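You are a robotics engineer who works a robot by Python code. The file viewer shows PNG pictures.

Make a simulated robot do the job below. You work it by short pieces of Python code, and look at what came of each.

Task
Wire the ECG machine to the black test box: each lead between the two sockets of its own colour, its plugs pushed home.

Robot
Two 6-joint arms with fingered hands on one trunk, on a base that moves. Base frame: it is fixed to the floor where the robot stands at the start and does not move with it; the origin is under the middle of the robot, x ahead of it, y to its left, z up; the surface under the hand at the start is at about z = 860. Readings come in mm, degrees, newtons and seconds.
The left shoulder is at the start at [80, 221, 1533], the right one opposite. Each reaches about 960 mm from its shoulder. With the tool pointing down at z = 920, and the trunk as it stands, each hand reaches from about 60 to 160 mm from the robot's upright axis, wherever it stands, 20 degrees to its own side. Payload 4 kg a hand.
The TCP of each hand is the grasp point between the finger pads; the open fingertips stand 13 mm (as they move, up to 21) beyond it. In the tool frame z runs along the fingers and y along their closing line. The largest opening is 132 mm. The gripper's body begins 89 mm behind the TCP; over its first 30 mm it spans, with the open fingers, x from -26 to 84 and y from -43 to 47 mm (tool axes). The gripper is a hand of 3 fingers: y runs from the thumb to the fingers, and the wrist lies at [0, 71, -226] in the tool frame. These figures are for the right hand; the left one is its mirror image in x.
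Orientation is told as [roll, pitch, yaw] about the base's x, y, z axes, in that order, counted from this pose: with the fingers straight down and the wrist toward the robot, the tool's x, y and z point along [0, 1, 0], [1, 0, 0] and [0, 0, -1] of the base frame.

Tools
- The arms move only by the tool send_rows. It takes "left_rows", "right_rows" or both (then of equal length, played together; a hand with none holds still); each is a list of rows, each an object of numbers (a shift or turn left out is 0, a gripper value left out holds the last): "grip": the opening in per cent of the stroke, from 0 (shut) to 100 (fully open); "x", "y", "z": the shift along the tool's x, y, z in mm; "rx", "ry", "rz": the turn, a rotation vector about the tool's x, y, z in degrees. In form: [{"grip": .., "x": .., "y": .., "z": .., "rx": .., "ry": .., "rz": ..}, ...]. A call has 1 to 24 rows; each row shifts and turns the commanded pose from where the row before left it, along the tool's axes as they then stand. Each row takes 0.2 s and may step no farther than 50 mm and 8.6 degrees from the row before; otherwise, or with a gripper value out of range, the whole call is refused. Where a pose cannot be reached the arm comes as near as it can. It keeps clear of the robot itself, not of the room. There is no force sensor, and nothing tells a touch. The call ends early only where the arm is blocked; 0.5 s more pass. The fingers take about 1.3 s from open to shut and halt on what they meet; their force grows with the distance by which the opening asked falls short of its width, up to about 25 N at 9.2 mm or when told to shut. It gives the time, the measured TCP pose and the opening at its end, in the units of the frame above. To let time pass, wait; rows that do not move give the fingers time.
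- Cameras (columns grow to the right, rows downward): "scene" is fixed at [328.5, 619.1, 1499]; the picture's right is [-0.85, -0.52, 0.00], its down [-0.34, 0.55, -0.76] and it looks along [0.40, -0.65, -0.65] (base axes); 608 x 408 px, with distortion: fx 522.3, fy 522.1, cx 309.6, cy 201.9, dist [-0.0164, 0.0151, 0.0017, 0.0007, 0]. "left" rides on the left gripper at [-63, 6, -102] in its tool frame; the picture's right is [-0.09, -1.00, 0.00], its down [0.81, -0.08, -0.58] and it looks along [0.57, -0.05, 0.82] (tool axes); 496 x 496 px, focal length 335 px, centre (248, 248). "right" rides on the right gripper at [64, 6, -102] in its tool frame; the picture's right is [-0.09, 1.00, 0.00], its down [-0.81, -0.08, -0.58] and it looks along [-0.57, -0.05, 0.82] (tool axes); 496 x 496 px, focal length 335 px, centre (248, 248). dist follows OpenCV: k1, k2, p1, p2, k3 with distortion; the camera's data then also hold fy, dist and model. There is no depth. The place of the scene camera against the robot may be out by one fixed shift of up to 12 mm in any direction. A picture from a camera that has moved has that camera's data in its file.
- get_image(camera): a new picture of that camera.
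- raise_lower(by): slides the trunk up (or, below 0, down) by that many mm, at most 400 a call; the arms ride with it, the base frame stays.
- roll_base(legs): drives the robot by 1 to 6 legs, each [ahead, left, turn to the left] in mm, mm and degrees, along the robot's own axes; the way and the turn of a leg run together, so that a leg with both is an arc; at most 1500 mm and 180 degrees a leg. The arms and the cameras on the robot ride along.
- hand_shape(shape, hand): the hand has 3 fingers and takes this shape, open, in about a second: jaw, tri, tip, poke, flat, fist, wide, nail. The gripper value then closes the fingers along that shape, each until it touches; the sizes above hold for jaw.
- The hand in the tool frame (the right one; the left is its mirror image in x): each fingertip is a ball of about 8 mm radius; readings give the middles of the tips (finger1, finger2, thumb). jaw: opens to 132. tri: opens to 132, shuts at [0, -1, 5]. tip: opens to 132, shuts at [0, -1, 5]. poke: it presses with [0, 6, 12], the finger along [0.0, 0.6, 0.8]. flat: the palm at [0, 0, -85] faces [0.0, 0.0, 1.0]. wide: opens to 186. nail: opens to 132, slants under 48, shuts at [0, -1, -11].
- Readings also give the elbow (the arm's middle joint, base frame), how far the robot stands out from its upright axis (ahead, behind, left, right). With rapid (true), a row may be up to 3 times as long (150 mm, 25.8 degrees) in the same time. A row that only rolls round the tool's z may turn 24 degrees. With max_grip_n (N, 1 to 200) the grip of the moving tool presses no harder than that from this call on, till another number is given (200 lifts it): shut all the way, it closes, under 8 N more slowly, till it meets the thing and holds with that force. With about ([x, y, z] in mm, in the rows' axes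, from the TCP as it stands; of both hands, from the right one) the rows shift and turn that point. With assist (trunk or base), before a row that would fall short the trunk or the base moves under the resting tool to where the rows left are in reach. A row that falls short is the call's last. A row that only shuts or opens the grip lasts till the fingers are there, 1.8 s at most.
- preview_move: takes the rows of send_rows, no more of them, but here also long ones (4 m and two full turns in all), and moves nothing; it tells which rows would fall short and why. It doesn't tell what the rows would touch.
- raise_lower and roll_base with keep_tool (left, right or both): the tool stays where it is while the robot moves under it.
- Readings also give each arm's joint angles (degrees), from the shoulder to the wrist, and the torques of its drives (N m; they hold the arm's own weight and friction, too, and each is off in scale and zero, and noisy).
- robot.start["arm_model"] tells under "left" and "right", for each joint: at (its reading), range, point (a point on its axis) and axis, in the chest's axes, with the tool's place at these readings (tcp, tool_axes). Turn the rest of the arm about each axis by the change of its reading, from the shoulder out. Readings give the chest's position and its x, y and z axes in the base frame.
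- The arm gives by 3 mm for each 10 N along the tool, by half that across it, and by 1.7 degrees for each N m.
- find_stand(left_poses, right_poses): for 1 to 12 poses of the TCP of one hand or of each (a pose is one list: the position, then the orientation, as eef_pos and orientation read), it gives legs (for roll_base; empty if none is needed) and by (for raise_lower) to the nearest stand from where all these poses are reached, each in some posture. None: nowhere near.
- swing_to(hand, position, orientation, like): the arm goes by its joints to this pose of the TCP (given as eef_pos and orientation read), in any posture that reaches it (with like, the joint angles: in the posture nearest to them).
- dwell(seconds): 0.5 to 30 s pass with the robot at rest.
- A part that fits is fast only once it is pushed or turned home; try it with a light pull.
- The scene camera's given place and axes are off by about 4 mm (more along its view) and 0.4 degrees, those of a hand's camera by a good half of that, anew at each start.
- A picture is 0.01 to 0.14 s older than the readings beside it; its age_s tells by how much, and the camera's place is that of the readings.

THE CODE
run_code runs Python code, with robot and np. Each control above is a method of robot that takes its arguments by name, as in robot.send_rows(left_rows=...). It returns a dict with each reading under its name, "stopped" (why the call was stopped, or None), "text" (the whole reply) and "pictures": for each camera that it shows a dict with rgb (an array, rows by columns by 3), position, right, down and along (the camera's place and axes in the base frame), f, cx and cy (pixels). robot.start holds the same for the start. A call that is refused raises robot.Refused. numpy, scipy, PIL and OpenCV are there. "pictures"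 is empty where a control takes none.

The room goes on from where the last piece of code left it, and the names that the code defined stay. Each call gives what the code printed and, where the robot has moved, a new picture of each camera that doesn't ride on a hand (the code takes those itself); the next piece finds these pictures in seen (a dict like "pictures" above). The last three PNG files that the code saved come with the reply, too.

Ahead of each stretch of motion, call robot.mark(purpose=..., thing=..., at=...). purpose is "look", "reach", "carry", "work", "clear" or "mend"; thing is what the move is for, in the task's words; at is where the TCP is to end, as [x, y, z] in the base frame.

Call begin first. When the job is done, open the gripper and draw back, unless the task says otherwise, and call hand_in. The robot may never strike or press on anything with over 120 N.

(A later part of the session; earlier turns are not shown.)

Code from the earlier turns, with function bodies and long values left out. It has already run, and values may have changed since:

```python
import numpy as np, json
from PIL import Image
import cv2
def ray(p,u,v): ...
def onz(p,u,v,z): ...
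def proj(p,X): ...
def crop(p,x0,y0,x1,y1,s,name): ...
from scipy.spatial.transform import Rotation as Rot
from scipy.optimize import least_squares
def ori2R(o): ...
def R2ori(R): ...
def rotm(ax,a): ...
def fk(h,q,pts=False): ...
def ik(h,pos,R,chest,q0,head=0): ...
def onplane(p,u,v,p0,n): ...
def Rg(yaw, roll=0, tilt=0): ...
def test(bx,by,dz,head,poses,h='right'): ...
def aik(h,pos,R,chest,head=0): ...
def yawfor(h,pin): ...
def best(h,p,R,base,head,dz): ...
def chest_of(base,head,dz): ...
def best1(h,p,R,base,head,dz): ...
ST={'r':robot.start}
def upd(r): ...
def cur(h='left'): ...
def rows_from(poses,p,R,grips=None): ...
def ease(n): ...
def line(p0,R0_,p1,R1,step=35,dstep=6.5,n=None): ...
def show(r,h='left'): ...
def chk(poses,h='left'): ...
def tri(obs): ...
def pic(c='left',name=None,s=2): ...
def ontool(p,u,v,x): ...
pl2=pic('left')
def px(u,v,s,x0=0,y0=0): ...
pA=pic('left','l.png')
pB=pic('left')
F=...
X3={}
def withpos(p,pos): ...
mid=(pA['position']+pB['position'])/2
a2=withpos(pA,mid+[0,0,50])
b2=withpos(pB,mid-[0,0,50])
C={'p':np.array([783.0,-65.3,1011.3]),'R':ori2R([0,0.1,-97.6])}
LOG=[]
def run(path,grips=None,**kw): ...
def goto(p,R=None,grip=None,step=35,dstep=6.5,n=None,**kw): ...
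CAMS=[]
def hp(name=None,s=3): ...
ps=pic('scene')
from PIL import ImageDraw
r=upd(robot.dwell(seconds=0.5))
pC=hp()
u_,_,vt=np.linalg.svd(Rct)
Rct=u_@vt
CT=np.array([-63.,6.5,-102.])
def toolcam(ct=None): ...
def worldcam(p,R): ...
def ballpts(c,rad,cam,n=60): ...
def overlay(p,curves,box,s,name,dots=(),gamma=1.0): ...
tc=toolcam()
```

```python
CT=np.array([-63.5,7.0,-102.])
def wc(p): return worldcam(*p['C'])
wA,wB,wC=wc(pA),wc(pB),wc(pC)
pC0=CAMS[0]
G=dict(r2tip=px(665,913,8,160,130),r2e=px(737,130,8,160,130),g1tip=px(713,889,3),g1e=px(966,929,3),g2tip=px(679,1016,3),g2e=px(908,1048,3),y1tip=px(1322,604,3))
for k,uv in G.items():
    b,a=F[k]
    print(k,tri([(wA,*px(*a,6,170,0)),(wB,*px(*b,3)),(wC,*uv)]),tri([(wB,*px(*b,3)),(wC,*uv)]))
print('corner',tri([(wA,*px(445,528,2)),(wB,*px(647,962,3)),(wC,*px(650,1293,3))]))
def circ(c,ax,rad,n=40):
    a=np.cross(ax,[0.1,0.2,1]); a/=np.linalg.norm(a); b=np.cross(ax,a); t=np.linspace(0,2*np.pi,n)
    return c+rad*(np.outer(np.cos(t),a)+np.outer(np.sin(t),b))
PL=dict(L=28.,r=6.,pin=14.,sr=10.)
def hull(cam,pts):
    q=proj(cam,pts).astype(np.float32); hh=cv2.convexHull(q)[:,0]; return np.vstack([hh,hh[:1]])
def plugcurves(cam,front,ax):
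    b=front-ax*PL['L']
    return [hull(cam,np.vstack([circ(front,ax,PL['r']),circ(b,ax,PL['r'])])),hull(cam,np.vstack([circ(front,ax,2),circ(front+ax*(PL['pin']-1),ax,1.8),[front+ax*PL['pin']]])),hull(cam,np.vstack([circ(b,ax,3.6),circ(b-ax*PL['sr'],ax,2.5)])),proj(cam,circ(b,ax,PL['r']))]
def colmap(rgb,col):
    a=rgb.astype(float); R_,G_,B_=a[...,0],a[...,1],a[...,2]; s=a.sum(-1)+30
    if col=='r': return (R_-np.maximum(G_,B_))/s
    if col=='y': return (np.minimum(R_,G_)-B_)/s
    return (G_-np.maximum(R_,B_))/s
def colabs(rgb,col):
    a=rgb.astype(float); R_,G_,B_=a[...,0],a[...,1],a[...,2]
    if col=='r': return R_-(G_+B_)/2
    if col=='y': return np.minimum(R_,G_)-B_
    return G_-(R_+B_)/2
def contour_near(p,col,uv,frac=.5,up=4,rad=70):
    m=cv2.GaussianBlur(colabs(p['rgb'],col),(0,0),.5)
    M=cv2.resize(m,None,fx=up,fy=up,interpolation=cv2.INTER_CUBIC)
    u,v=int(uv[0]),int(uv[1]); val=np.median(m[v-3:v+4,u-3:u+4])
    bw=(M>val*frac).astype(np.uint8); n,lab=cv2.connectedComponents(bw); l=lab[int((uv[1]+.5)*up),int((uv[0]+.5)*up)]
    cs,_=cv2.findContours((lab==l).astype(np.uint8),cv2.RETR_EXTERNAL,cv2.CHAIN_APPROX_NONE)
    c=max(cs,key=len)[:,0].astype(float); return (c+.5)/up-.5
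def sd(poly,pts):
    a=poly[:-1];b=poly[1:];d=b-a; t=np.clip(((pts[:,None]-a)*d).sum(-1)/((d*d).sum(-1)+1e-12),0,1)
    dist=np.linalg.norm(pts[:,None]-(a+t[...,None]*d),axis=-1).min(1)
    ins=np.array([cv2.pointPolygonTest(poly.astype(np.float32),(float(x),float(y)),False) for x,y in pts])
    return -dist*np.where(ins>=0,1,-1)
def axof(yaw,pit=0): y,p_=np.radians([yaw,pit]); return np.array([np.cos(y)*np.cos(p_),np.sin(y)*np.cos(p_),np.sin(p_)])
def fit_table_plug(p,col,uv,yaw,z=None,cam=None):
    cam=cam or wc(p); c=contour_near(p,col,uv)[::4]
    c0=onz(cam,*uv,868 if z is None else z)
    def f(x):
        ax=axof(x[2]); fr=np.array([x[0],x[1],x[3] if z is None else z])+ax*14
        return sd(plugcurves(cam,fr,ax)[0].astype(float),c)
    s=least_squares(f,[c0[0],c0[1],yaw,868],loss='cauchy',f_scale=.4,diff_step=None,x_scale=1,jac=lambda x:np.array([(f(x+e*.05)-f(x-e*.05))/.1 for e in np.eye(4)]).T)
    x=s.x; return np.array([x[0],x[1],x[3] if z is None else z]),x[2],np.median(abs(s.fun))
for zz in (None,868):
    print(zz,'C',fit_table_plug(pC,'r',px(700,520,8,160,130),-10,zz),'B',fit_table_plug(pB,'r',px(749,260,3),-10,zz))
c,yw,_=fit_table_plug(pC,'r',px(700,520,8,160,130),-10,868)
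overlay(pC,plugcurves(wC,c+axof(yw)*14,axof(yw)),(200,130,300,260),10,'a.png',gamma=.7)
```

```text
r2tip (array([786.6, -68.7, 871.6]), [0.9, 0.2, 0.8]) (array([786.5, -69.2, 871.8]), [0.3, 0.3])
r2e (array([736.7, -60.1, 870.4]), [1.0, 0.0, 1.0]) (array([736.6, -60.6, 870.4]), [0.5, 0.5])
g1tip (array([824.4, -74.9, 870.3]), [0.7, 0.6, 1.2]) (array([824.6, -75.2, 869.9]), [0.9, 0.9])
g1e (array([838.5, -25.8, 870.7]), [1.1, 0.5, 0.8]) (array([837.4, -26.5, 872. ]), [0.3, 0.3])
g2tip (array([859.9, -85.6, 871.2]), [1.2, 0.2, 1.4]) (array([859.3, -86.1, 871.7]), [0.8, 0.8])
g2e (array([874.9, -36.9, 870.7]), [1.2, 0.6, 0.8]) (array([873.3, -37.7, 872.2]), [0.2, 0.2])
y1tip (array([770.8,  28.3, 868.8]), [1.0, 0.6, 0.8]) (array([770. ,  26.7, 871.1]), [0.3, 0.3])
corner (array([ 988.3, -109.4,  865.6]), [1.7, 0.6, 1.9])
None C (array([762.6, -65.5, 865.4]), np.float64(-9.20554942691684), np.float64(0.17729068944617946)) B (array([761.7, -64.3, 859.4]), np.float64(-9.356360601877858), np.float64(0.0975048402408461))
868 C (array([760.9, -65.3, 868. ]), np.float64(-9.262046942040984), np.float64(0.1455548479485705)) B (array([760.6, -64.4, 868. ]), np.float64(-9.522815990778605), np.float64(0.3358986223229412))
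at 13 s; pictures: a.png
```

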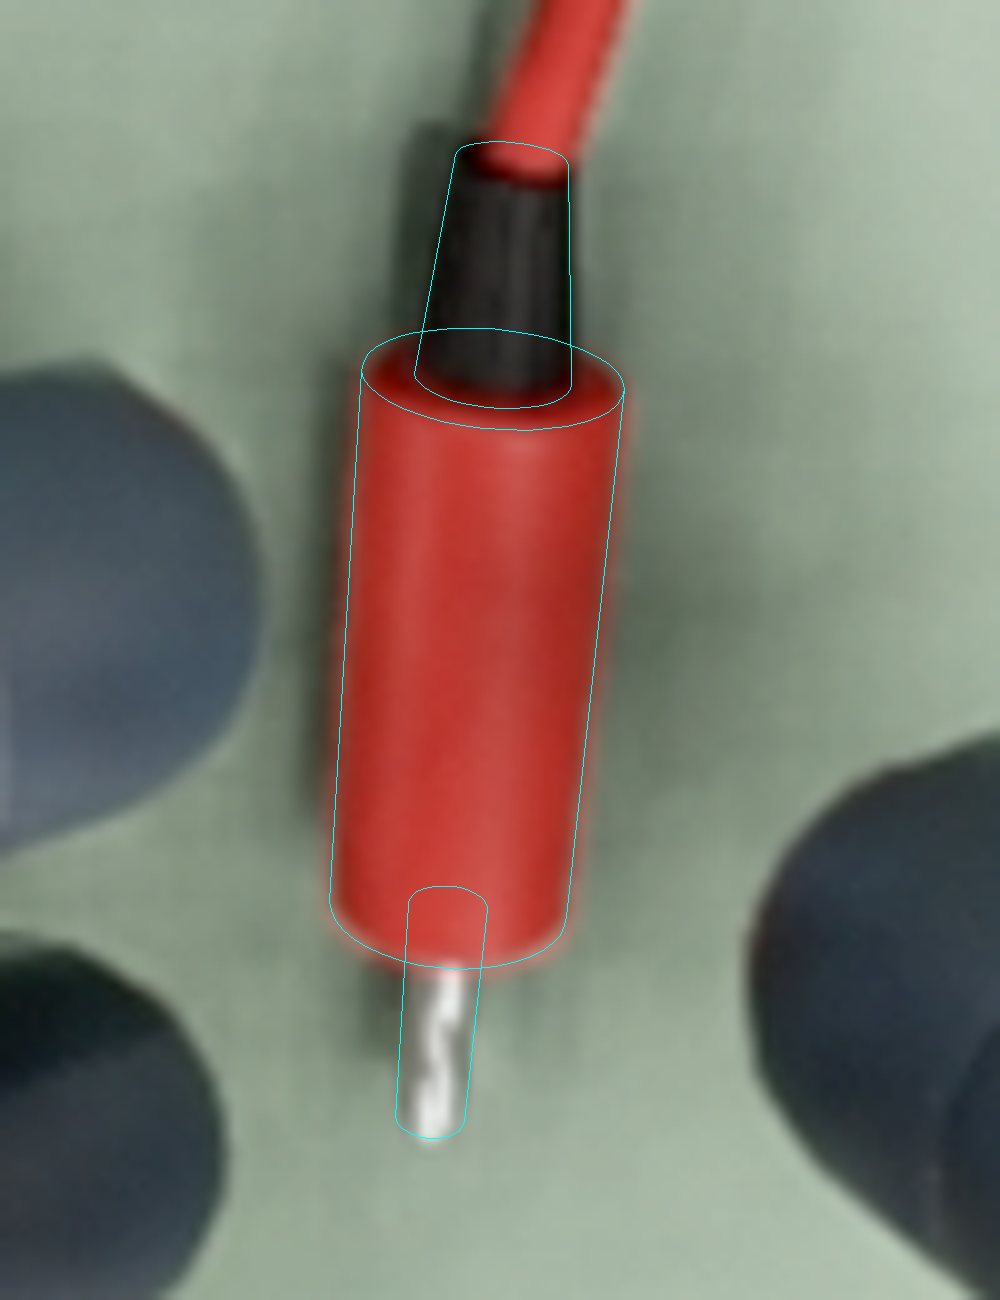

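```python
def colabs(rgb,col):
    a=rgb.astype(float); R_,G_,B_=a[...,0],a[...,1],a[...,2]
    if col=='r': return np.maximum(R_-(G_+B_)/2+8,0)
    if col=='y': return np.minimum(R_,G_)-B_
    return G_-(R_+B_)/2
c,yw,_=fit_table_plug(pC,'r',px(700,520,8,160,130),-10,870); print(c,yw)
def grasp_pose(c,yw,off=7.,z=876.5):
    R=Rg(yw-90); p=c-axof(yw)*off+R[:,1]*0.5; p[2]=z; return p,R
p,R=grasp_pose(c,yw); print(p)
robot.mark(purpose='reach',thing='red lead, first plug',at=p.tolist())
goto(p,R,n=4)
pD=hp('a.png')
```

```text
[759.8 -65.2 870. ] -9.344813736402436
[752.8 -64.6 876.5]
t 14.4 stopped None pos [754.1, -65.4, 877.7] ori [0.1, -0.3, -99.7] gap 22.0 q [9.0, 27.6, 0.0, 66.9, -39.7, -92.6, -93.3] chest [55.0, -235.7, 1432.1]
   tips [[-12.2, 19.1, 6.5], [12.1, 19.2, 4.2], [-1.1, -20.3, 4.0]] tq [0.24, 21.2, -0.14, 5.05, -0.38, -0.13, -0.08]
   meas-cmd [ 1.3 -0.8  1.2] rot [-0.31, -0.05, -0.35]
   cam in cmd tool [ -63.4    5.  -102.2]
at 14 s; pictures: scene, a.png
```

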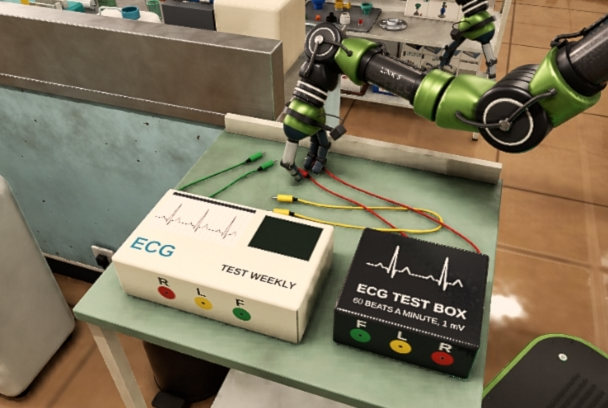

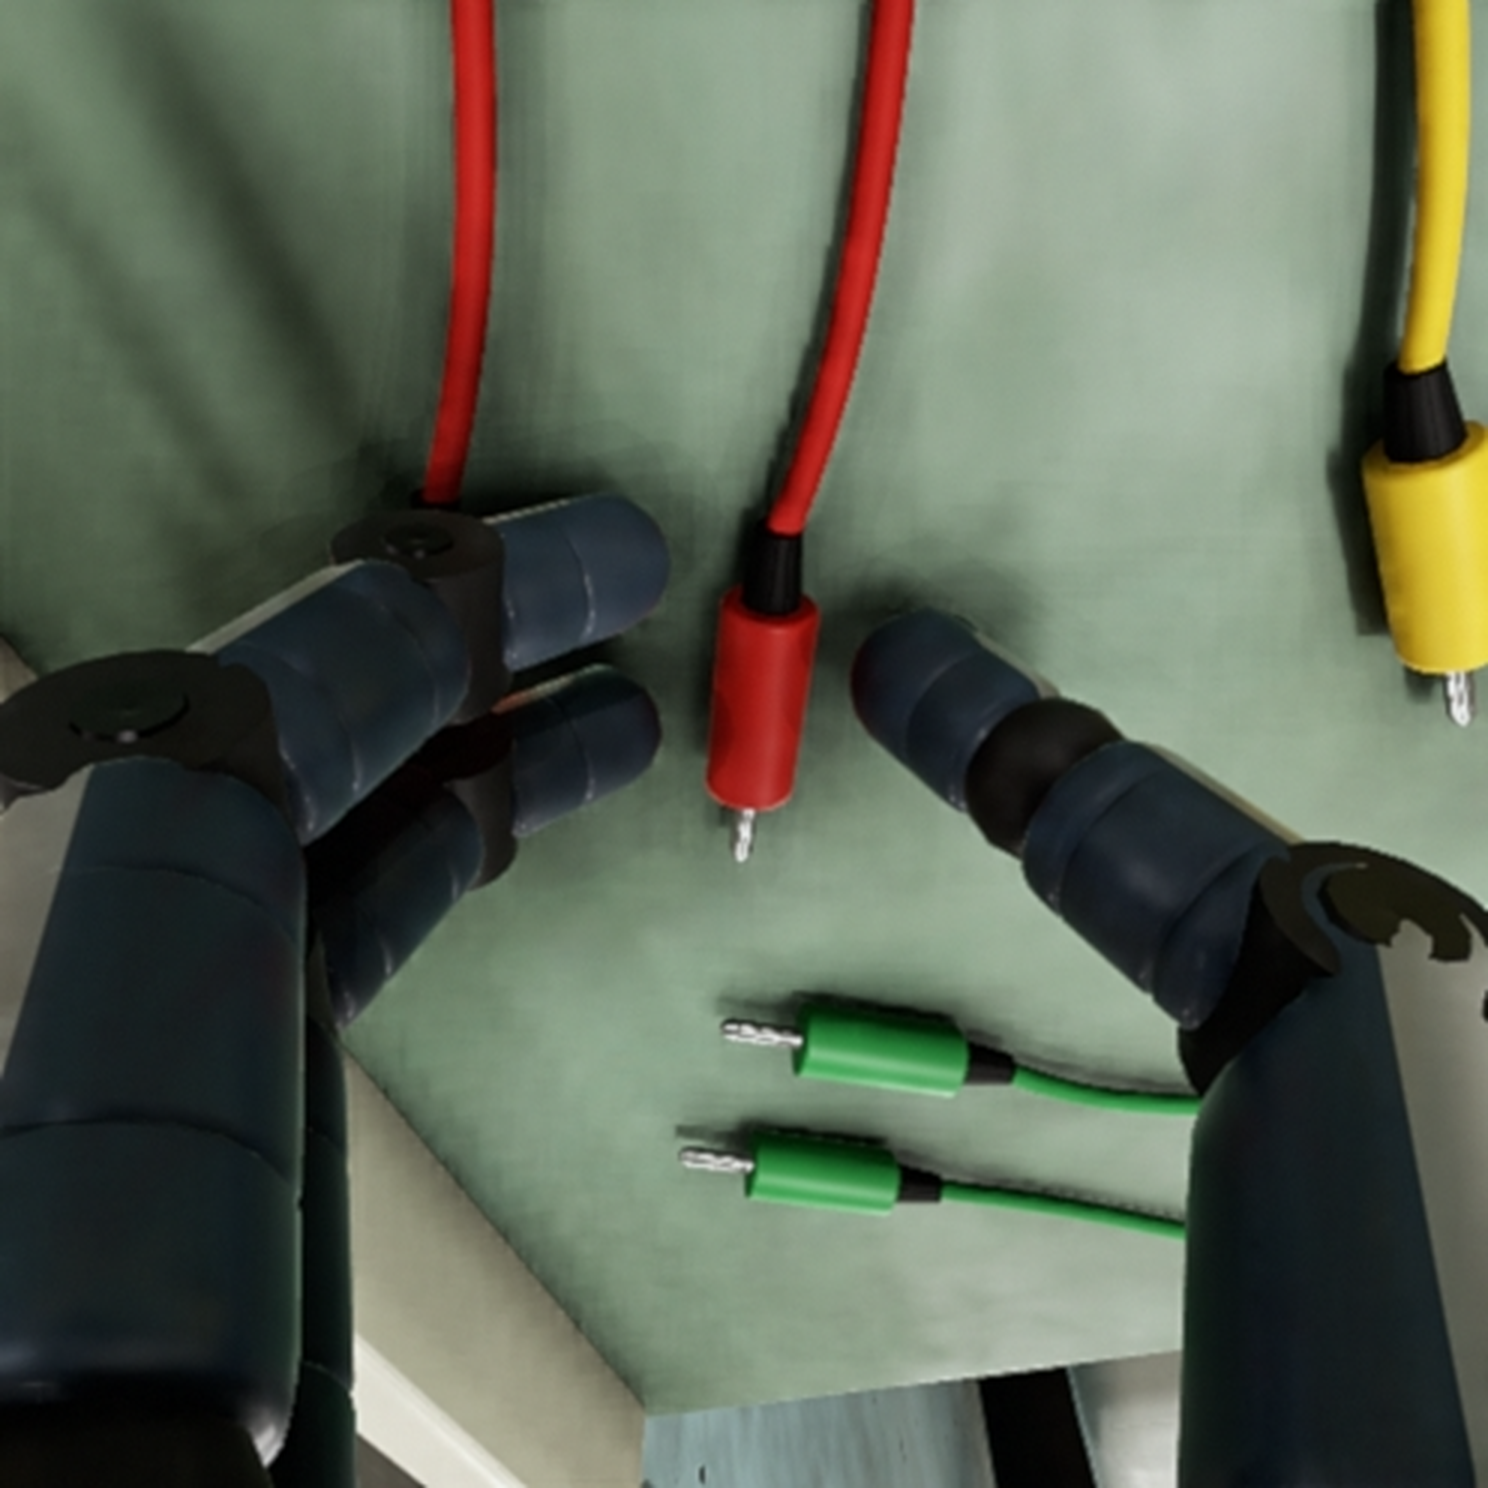

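```python
wD=wc(pD)
GD=dict(r2tip=px(741,860,3),r2e=px(785,528,3),g1tip=px(720,1026,3),g1e=px(1014,1069,3),g2tip=px(679,1155,3),g2e=px(941,1188,3),y1tip=px(1463,724,3))
for k,uv in GD.items():
    b,a=F[k]
    print(k,tri([(wB,*px(*b,3)),(wC,*G[k]),(wD,*uv)]),tri([(wC,*G[k]),(wD,*uv)]))
for zz in (None,868,870,872):
    print(zz,'D',fit_table_plug(pD,'r',px(762,700,3),-10,zz),'C',fit_table_plug(pC,'r',px(700,520,8,160,130),-10,zz))
c,yw,_=fit_table_plug(pD,'r',px(762,700,3),-10,870)
tc=toolcam()
overlay(pD,plugcurves(wD,c+axof(yw)*14,axof(yw))+[ballpts(np.array(t),8,tc) for t in ([-12,19,5],[12,19,5],[0,-20,4])],(170,150,340,300),8,'a.png',gamma=.6)
```

```text
r2tip (array([787.5, -69.1, 868.9]), [0.2, 0.9, 0.7]) (array([793.4, -69.7, 861.6]), [0.6, 0.6])
r2e (array([736.9, -60.3, 867.7]), [0.2, 0.9, 0.7]) (array([738.9, -60.4, 862.6]), [0.8, 0.8])
g1tip (array([826. , -75.3, 867.4]), [0.8, 1.3, 0.6]) (array([832.3, -76.4, 861.5]), [0.7, 0.7])
g1e (array([839. , -25.7, 869.2]), [0.2, 1.2, 1.1]) (array([846. , -24. , 863.4]), [1.0, 1.0])
g2tip (array([861.5, -86.3, 868.5]), [0.6, 1.4, 0.9]) (array([871.9, -88.1, 861. ]), [0.8, 0.8])
g2e (array([875.6, -36.9, 869. ]), [0.3, 1.3, 1.3]) (array([886.1, -35.5, 862. ]), [1.0, 1.0])
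y1tip (array([770.4,  27.7, 869. ]), [0.1, 0.8, 0.7]) (array([772.1,  29.5, 866.5]), [0.7, 0.7])
None D (array([763.6, -64.3, 863.1]), np.float64(-9.47666239232933), np.float64(0.2649064248626441)) C (array([761.8, -65.4, 866.8]), np.float64(-9.225381028803403), np.float64(0.17317738843960342))
868 D (array([759.5, -64.2, 868. ]), np.float64(-9.72169068044051), np.float64(0.4282764935920941)) C (array([761. , -65.4, 868. ]), np.float64(-9.269909056346073), np.float64(0.1220114347740861))
870 D (array([757.8, -64.2, 870. ]), np.float64(-9.56538164113207), np.float64(0.9434622792167812)) C (array([759.8, -65.2, 870. ]), np.float64(-9.344813736402436), np.float64(0.2027858338345))
872 D (array([756.3, -63.5, 872. ]), np.float64(-9.487494384042416), np.float64(1.5049031807403297)) C (array([758.5, -65.1, 872. ]), np.float64(-9.509692972892164), np.float64(0.3528227498961861))
at 14 s; pictures: a.png
```

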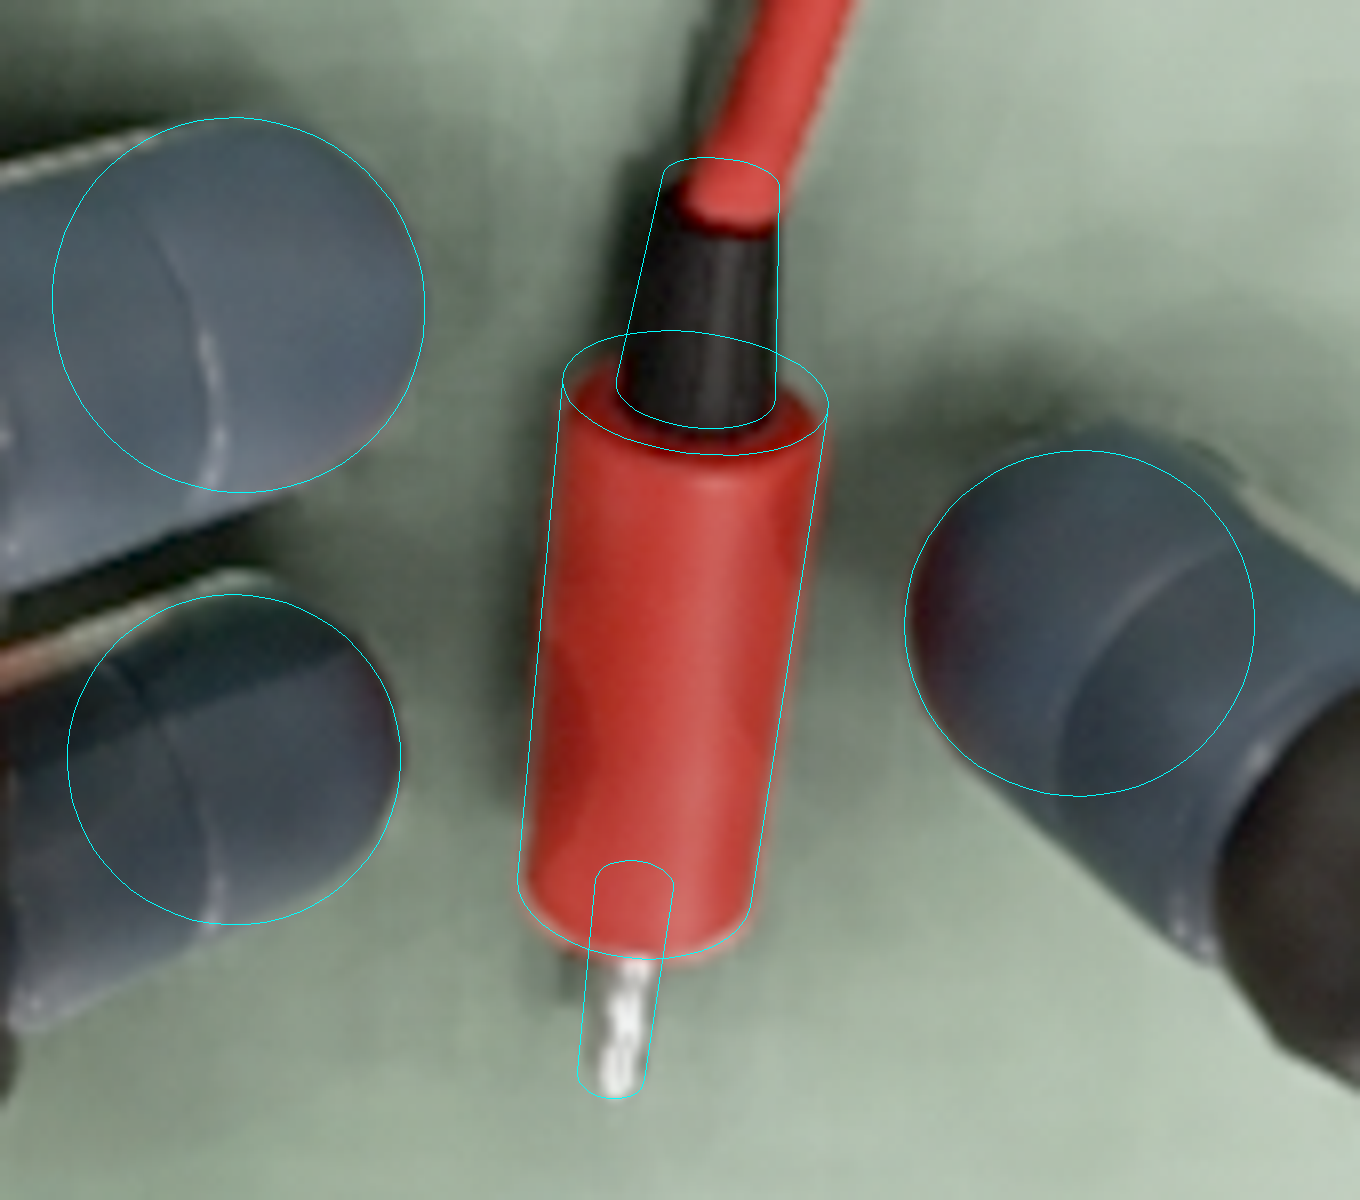

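```python
def pert(cam,d):
    Rm=Rot.from_rotvec(np.radians(d[3:])).as_matrix(); q=dict(cam); q['position']=cam['position']+d[:3]
    for k in ('right','down','along'): q[k]=Rm@cam[k]
    return q
keys=list(GD); obs=[]
for j,k in enumerate(keys):
    b,a=F[k]
    for i,uv in enumerate([px(*a,6,170,0),px(*b,3),G[k],GD[k]]): obs.append((i,j,np.array(uv)))
for i,uv in enumerate([px(445,528,2),px(647,962,3),px(650,1293,3),px(646,1416,3)]): obs.append((i,len(keys),np.array(uv)))
cams=[wA,wB,wC,wD]
X0=np.array([X3[k] for k in keys]+[[989,-109,863]])
def f(x):
    d=x[:24].reshape(4,6); X=x[24:].reshape(-1,3); cs=[pert(c,e) for c,e in zip(cams,d)]
    r=[(proj(cs[i],X[j])[0]-uv)/.5 for i,j,uv in obs]
    return np.r_[np.ravel(r),(d[:,:3]/1.0).ravel(),(d[:,3:]/.25).ravel(),(X[:-1,2]-X[:-1,2].mean())/.7]
s=least_squares(f,np.r_[np.zeros(24),X0.ravel()],loss='soft_l1')
np.set_printoptions(precision=2,suppress=True)
print(s.x[:24].reshape(4,6)); X=s.x[24:].reshape(-1,3); print(X)
print('plug len',np.linalg.norm(X[0]-X[1]),np.linalg.norm(X[2]-X[3]),np.linalg.norm(X[4]-X[5]))
print('axis z in tool at D',wD['position'][2]+s.x[20]-X[:-1,2].mean()-102)
np.set_printoptions(precision=1,suppress=True)
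```

```text
[[-0.06 -0.21 -0.08 -0.13  0.03 -0.04]
 [-0.25 -0.08  0.37  0.04 -0.   -0.05]
 [ 0.15  0.47 -0.76  0.06  0.14  0.19]
 [ 0.16 -0.15  0.36 -0.05 -0.11 -0.05]]
[[ 787.09  -68.82  869.44]
 [ 736.54  -60.09  868.95]
 [ 824.73  -75.1   868.65]
 [ 838.87  -25.4   869.27]
 [ 860.83  -85.94  869.02]
 [ 875.48  -36.51  869.04]
 [ 770.33   27.93  869.05]
 [ 990.72 -109.74  862.75]]
plug len 51.300011442317526 51.67085749712945 51.556121098339695
axis z in tool at D 7.807020857292628
at 14 s; pictures: none, as the robot has not moved
```

```python
p=C['p']+C['R']@np.array([-1.0,-0.7,0.6])
run([(p,C['R']),(p,C['R']),(p,C['R']),(p,C['R'])],[None,0,0,0],max_grip_n=20)
pE=hp(); overlay(pE,[],(170,150,340,300),8,'a.png',gamma=.6)
```

```text
t 16.1 stopped None pos [753.1, -64.9, 876.7] ori [0.1, -0.3, -99.7] gap 4.6 q [9.1, 27.2, 0.0, 67.2, -39.7, -92.5, -93.4] chest [54.8, -235.8, 1432.1]
   tips [[-11.5, 7.8, 4.9], [11.8, 10.7, 5.3], [-1.2, -11.2, 3.6]] tq [0.0, 21.31, -0.81, 4.22, -0.41, -0.15, 0.01]
   meas-cmd [ 1.2 -1.2  0.8] rot [-0.31, -0.05, -0.35]
   cam in cmd tool [ -63.6    5.4 -101.4]
at 16 s; pictures: scene, a.png
```

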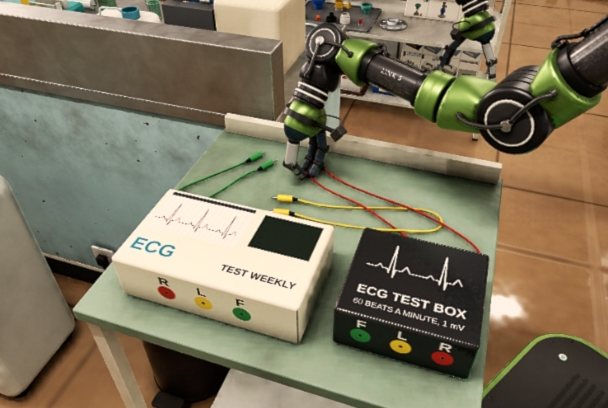

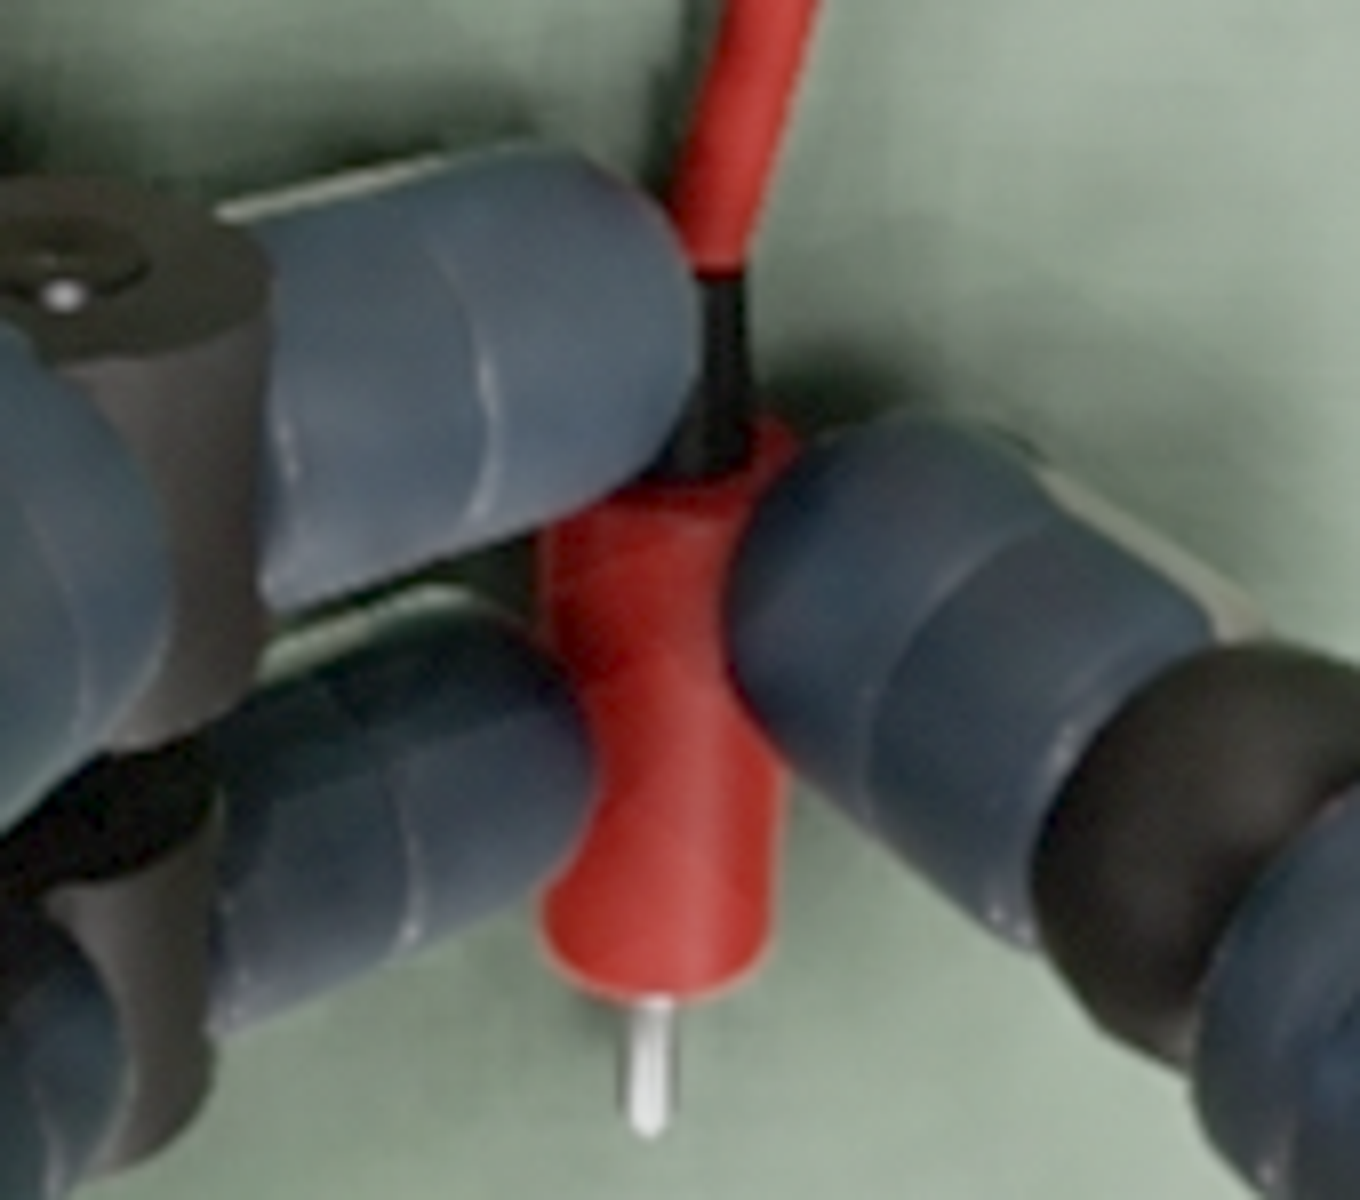

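```python
tc=toolcam()
tips=[np.array(t,float) for t in ([-12,74.1,5],[12,74.2,5.1],[0,-74.9,4.3])]
cv_=[ballpts(t,8,tc) for t in tips]
overlay(pB,cv_,(0,135,100,285),8,'a.png',gamma=.6); overlay(pB,cv_,(400,190,496,300),8,'b.png',gamma=.6)
print(robot.get_image(camera='left')['text'])
def fit_hand_plug(p,col,uv,x0,fixz=None,box=None):
    cam=toolcam(); c=contour_near(p,col,uv)[::3]
    # drop contour points that border on dark fingers
    g=p['rgb'].astype(float).mean(-1); cen=c.mean(0); keep=[]
    for q in c:
        o=q+3.0*(q-cen)/np.linalg.norm(q-cen); px_=p['rgb'][int(round(o[1])),int(round(o[0]))].astype(float)
        keep.append(px_.mean()>60 and px_[2]<px_[1]+2)
    return c,np.array(keep)
c,k=fit_hand_plug(pE,'r',px(680,800,8,170,150),None)
ax=axof(-4.5)
fr=np.array([22.,-1.8,7.2])
overlay(pE,plugcurves(tc,fr,ax)+[ballpts(t,8,tc) for t in pE['tips']],(170,150,340,300),8,'c.png',gamma=.6)
```

```text
taken
at 16 s; pictures: a.png, b.png, c.png
```

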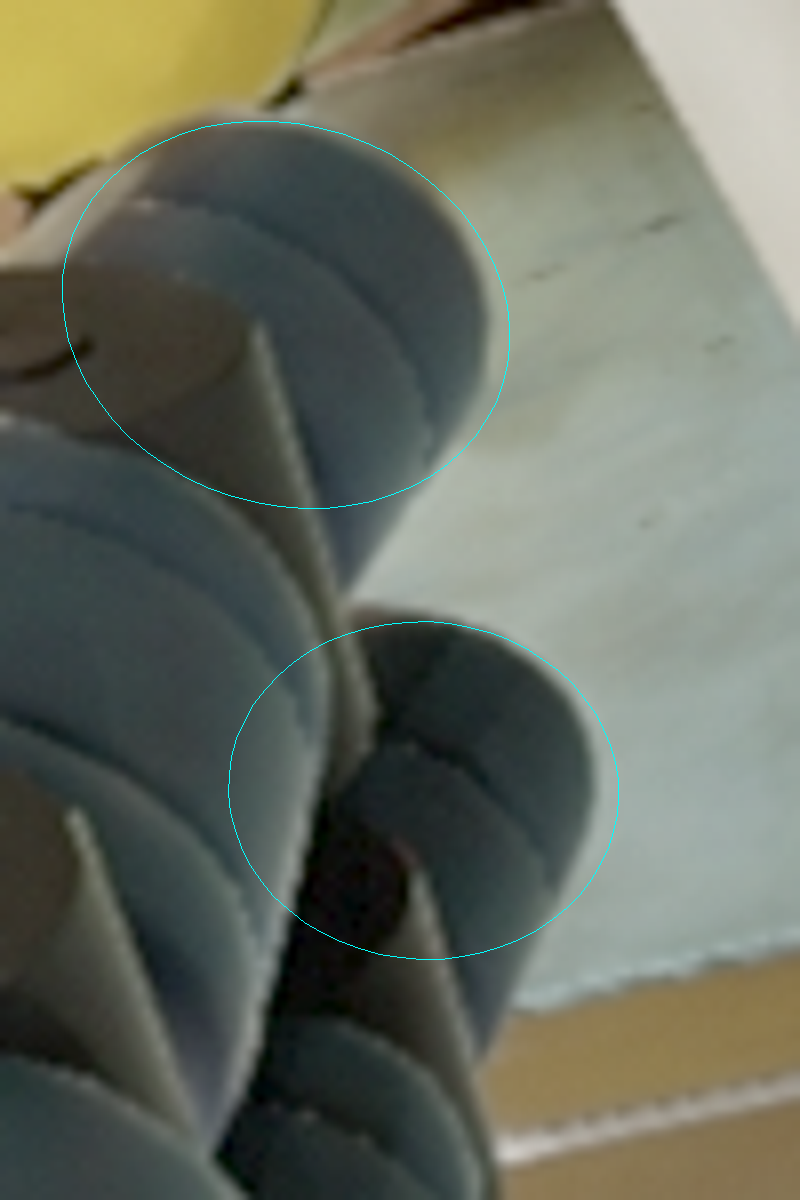

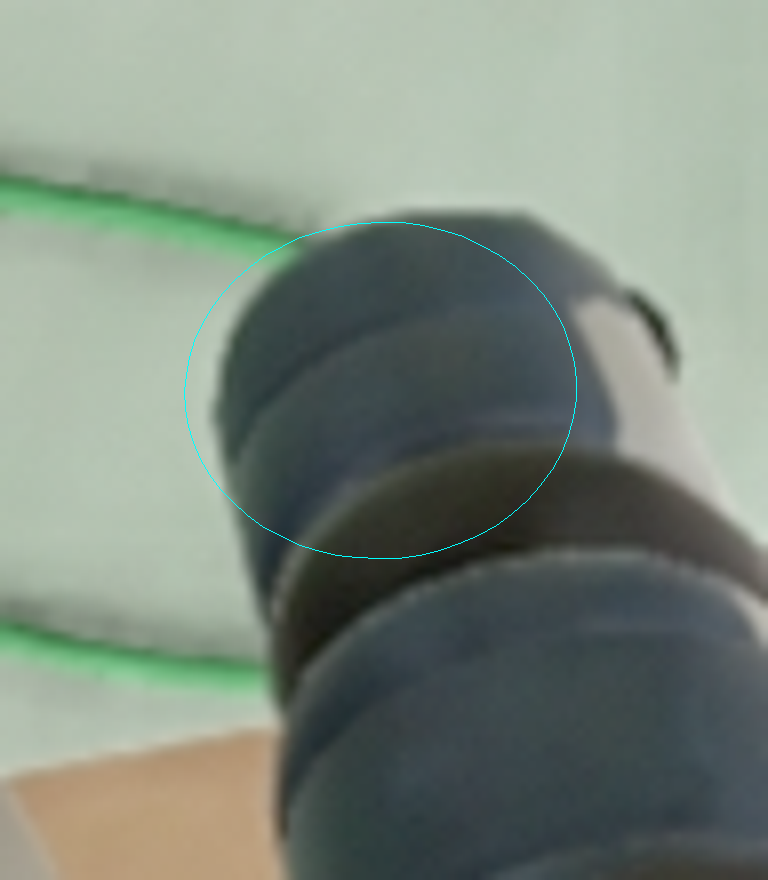

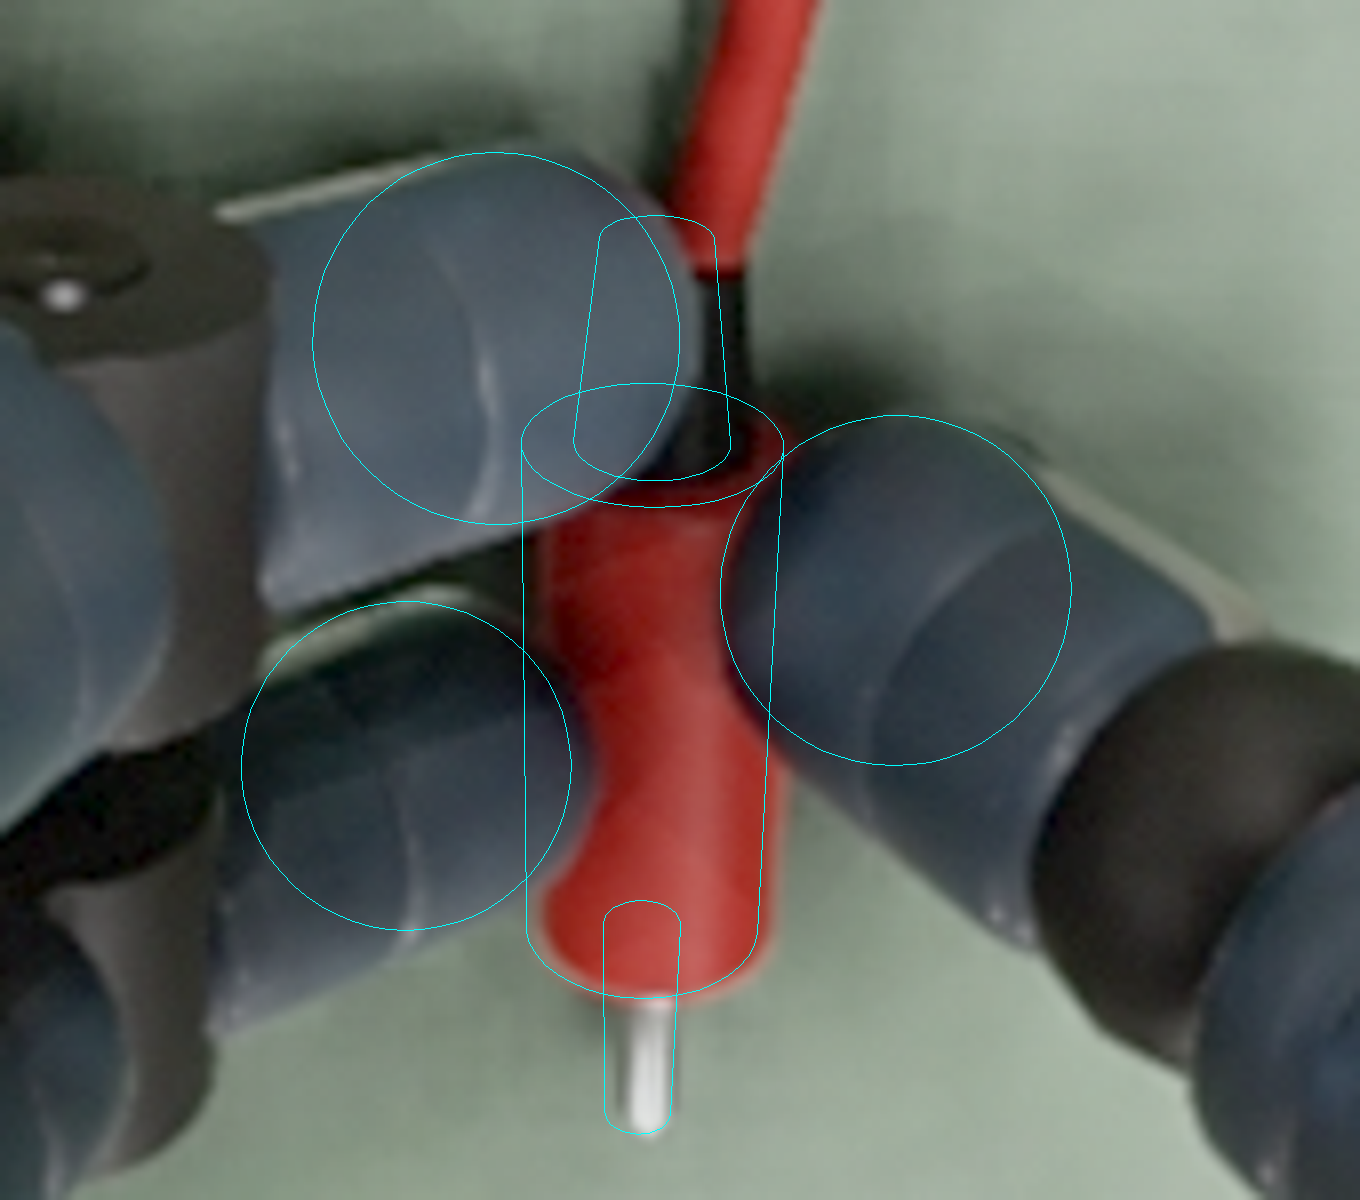

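```python
robot.mark(purpose='mend',thing='red lead, first plug: lower grip',at=(C['p']-[0,0,3]).tolist())
p0=C['p'].copy(); p=p0+C['R']@np.array([0.8,-1.0,3.2])
run([(p0,C['R']),(p0,C['R']),(p,C['R']),(p,C['R']),(p,C['R'])],[13,13,13,13,13])
pF=hp()
run([(p,C['R'])]*3,[0,0,0])
pG=hp(); overlay(pF,[],(170,150,340,300),8,'a.png',gamma=.6); overlay(pG,[],(170,150,340,300),8,'b.png',gamma=.6)
# how far did the camera really sink? from the green plugs
def shift(pa,pb,box):
    x0,y0,x1,y1=box; a=cv2.cvtColor(pa['rgb'],cv2.COLOR_RGB2GRAY).astype(np.float32); b=cv2.cvtColor(pb['rgb'],cv2.COLOR_RGB2GRAY).astype(np.float32)
    m=20; res=cv2.matchTemplate(b[max(0,y0-m):y1+m,max(0,x0-m):x1+m],a[y0:y1,x0:x1],cv2.TM_CCOEFF_NORMED)
    j,i=np.unravel_index(res.argmax(),res.shape); f=lambda l,c,r:(l-r)/(2*(l-2*c+r))
    return np.array([i+f(*res[j,i-1:i+2])+max(0,x0-m)-x0,j+f(*res[j-1:j+2,i])+max(0,y0-m)-y0])
for q in (pE,pF,pG):
    print('seen',shift(pD,q,(235,330,345,370)),'expected',proj(wc(q),[832,-46,869])[0]-proj(wD,[832,-46,869])[0])
```

```text
t 17.9 stopped None pos [753.0, -63.9, 875.2] ori [0.2, -0.3, -99.7] gap 17.5 q [9.2, 27.4, 0.0, 66.6, -39.7, -92.1, -93.1] chest [53.7, -236.6, 1432.7]
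   tips [[-11.7, 16.5, 5.2], [12.5, 17.0, 4.7], [-0.1, -18.0, 4.0]] tq [-0.07, 20.02, -0.7, 4.75, -0.28, 0.01, 0.0]
   meas-cmd [ 0.1 -1.   2.5] rot [-0.33, -0.15, -0.35]
   cam in cmd tool [ -64.3    3.8 -103.3]
t 19.0 stopped None pos [754.5, -64.8, 874.6] ori [0.2, -0.3, -99.7] gap 5.0 q [9.2, 27.4, 0.0, 66.6, -39.7, -92.1, -93.1] chest [54.1, -236.6, 1432.7]
   tips [[-11.6, 8.1, 4.6], [12.2, 9.7, 4.2], [0.4, -11.5, 2.8]] tq [0.67, 19.5, -1.22, 4.33, -0.37, -0.17, -0.03]
   meas-cmd [ 1.6 -1.9  1.9] rot [-0.33, -0.15, -0.35]
   cam in cmd tool [ -63.8    3.7 -103.2]
seen [-2.   3.2] expected [-1.6  2.1]
seen [-3.1  6.1] expected [-2.5  6.3]
seen [-1.8  5.8] expected [-2.5  6.3]
at 19 s; pictures: scene, a.png, b.png
```

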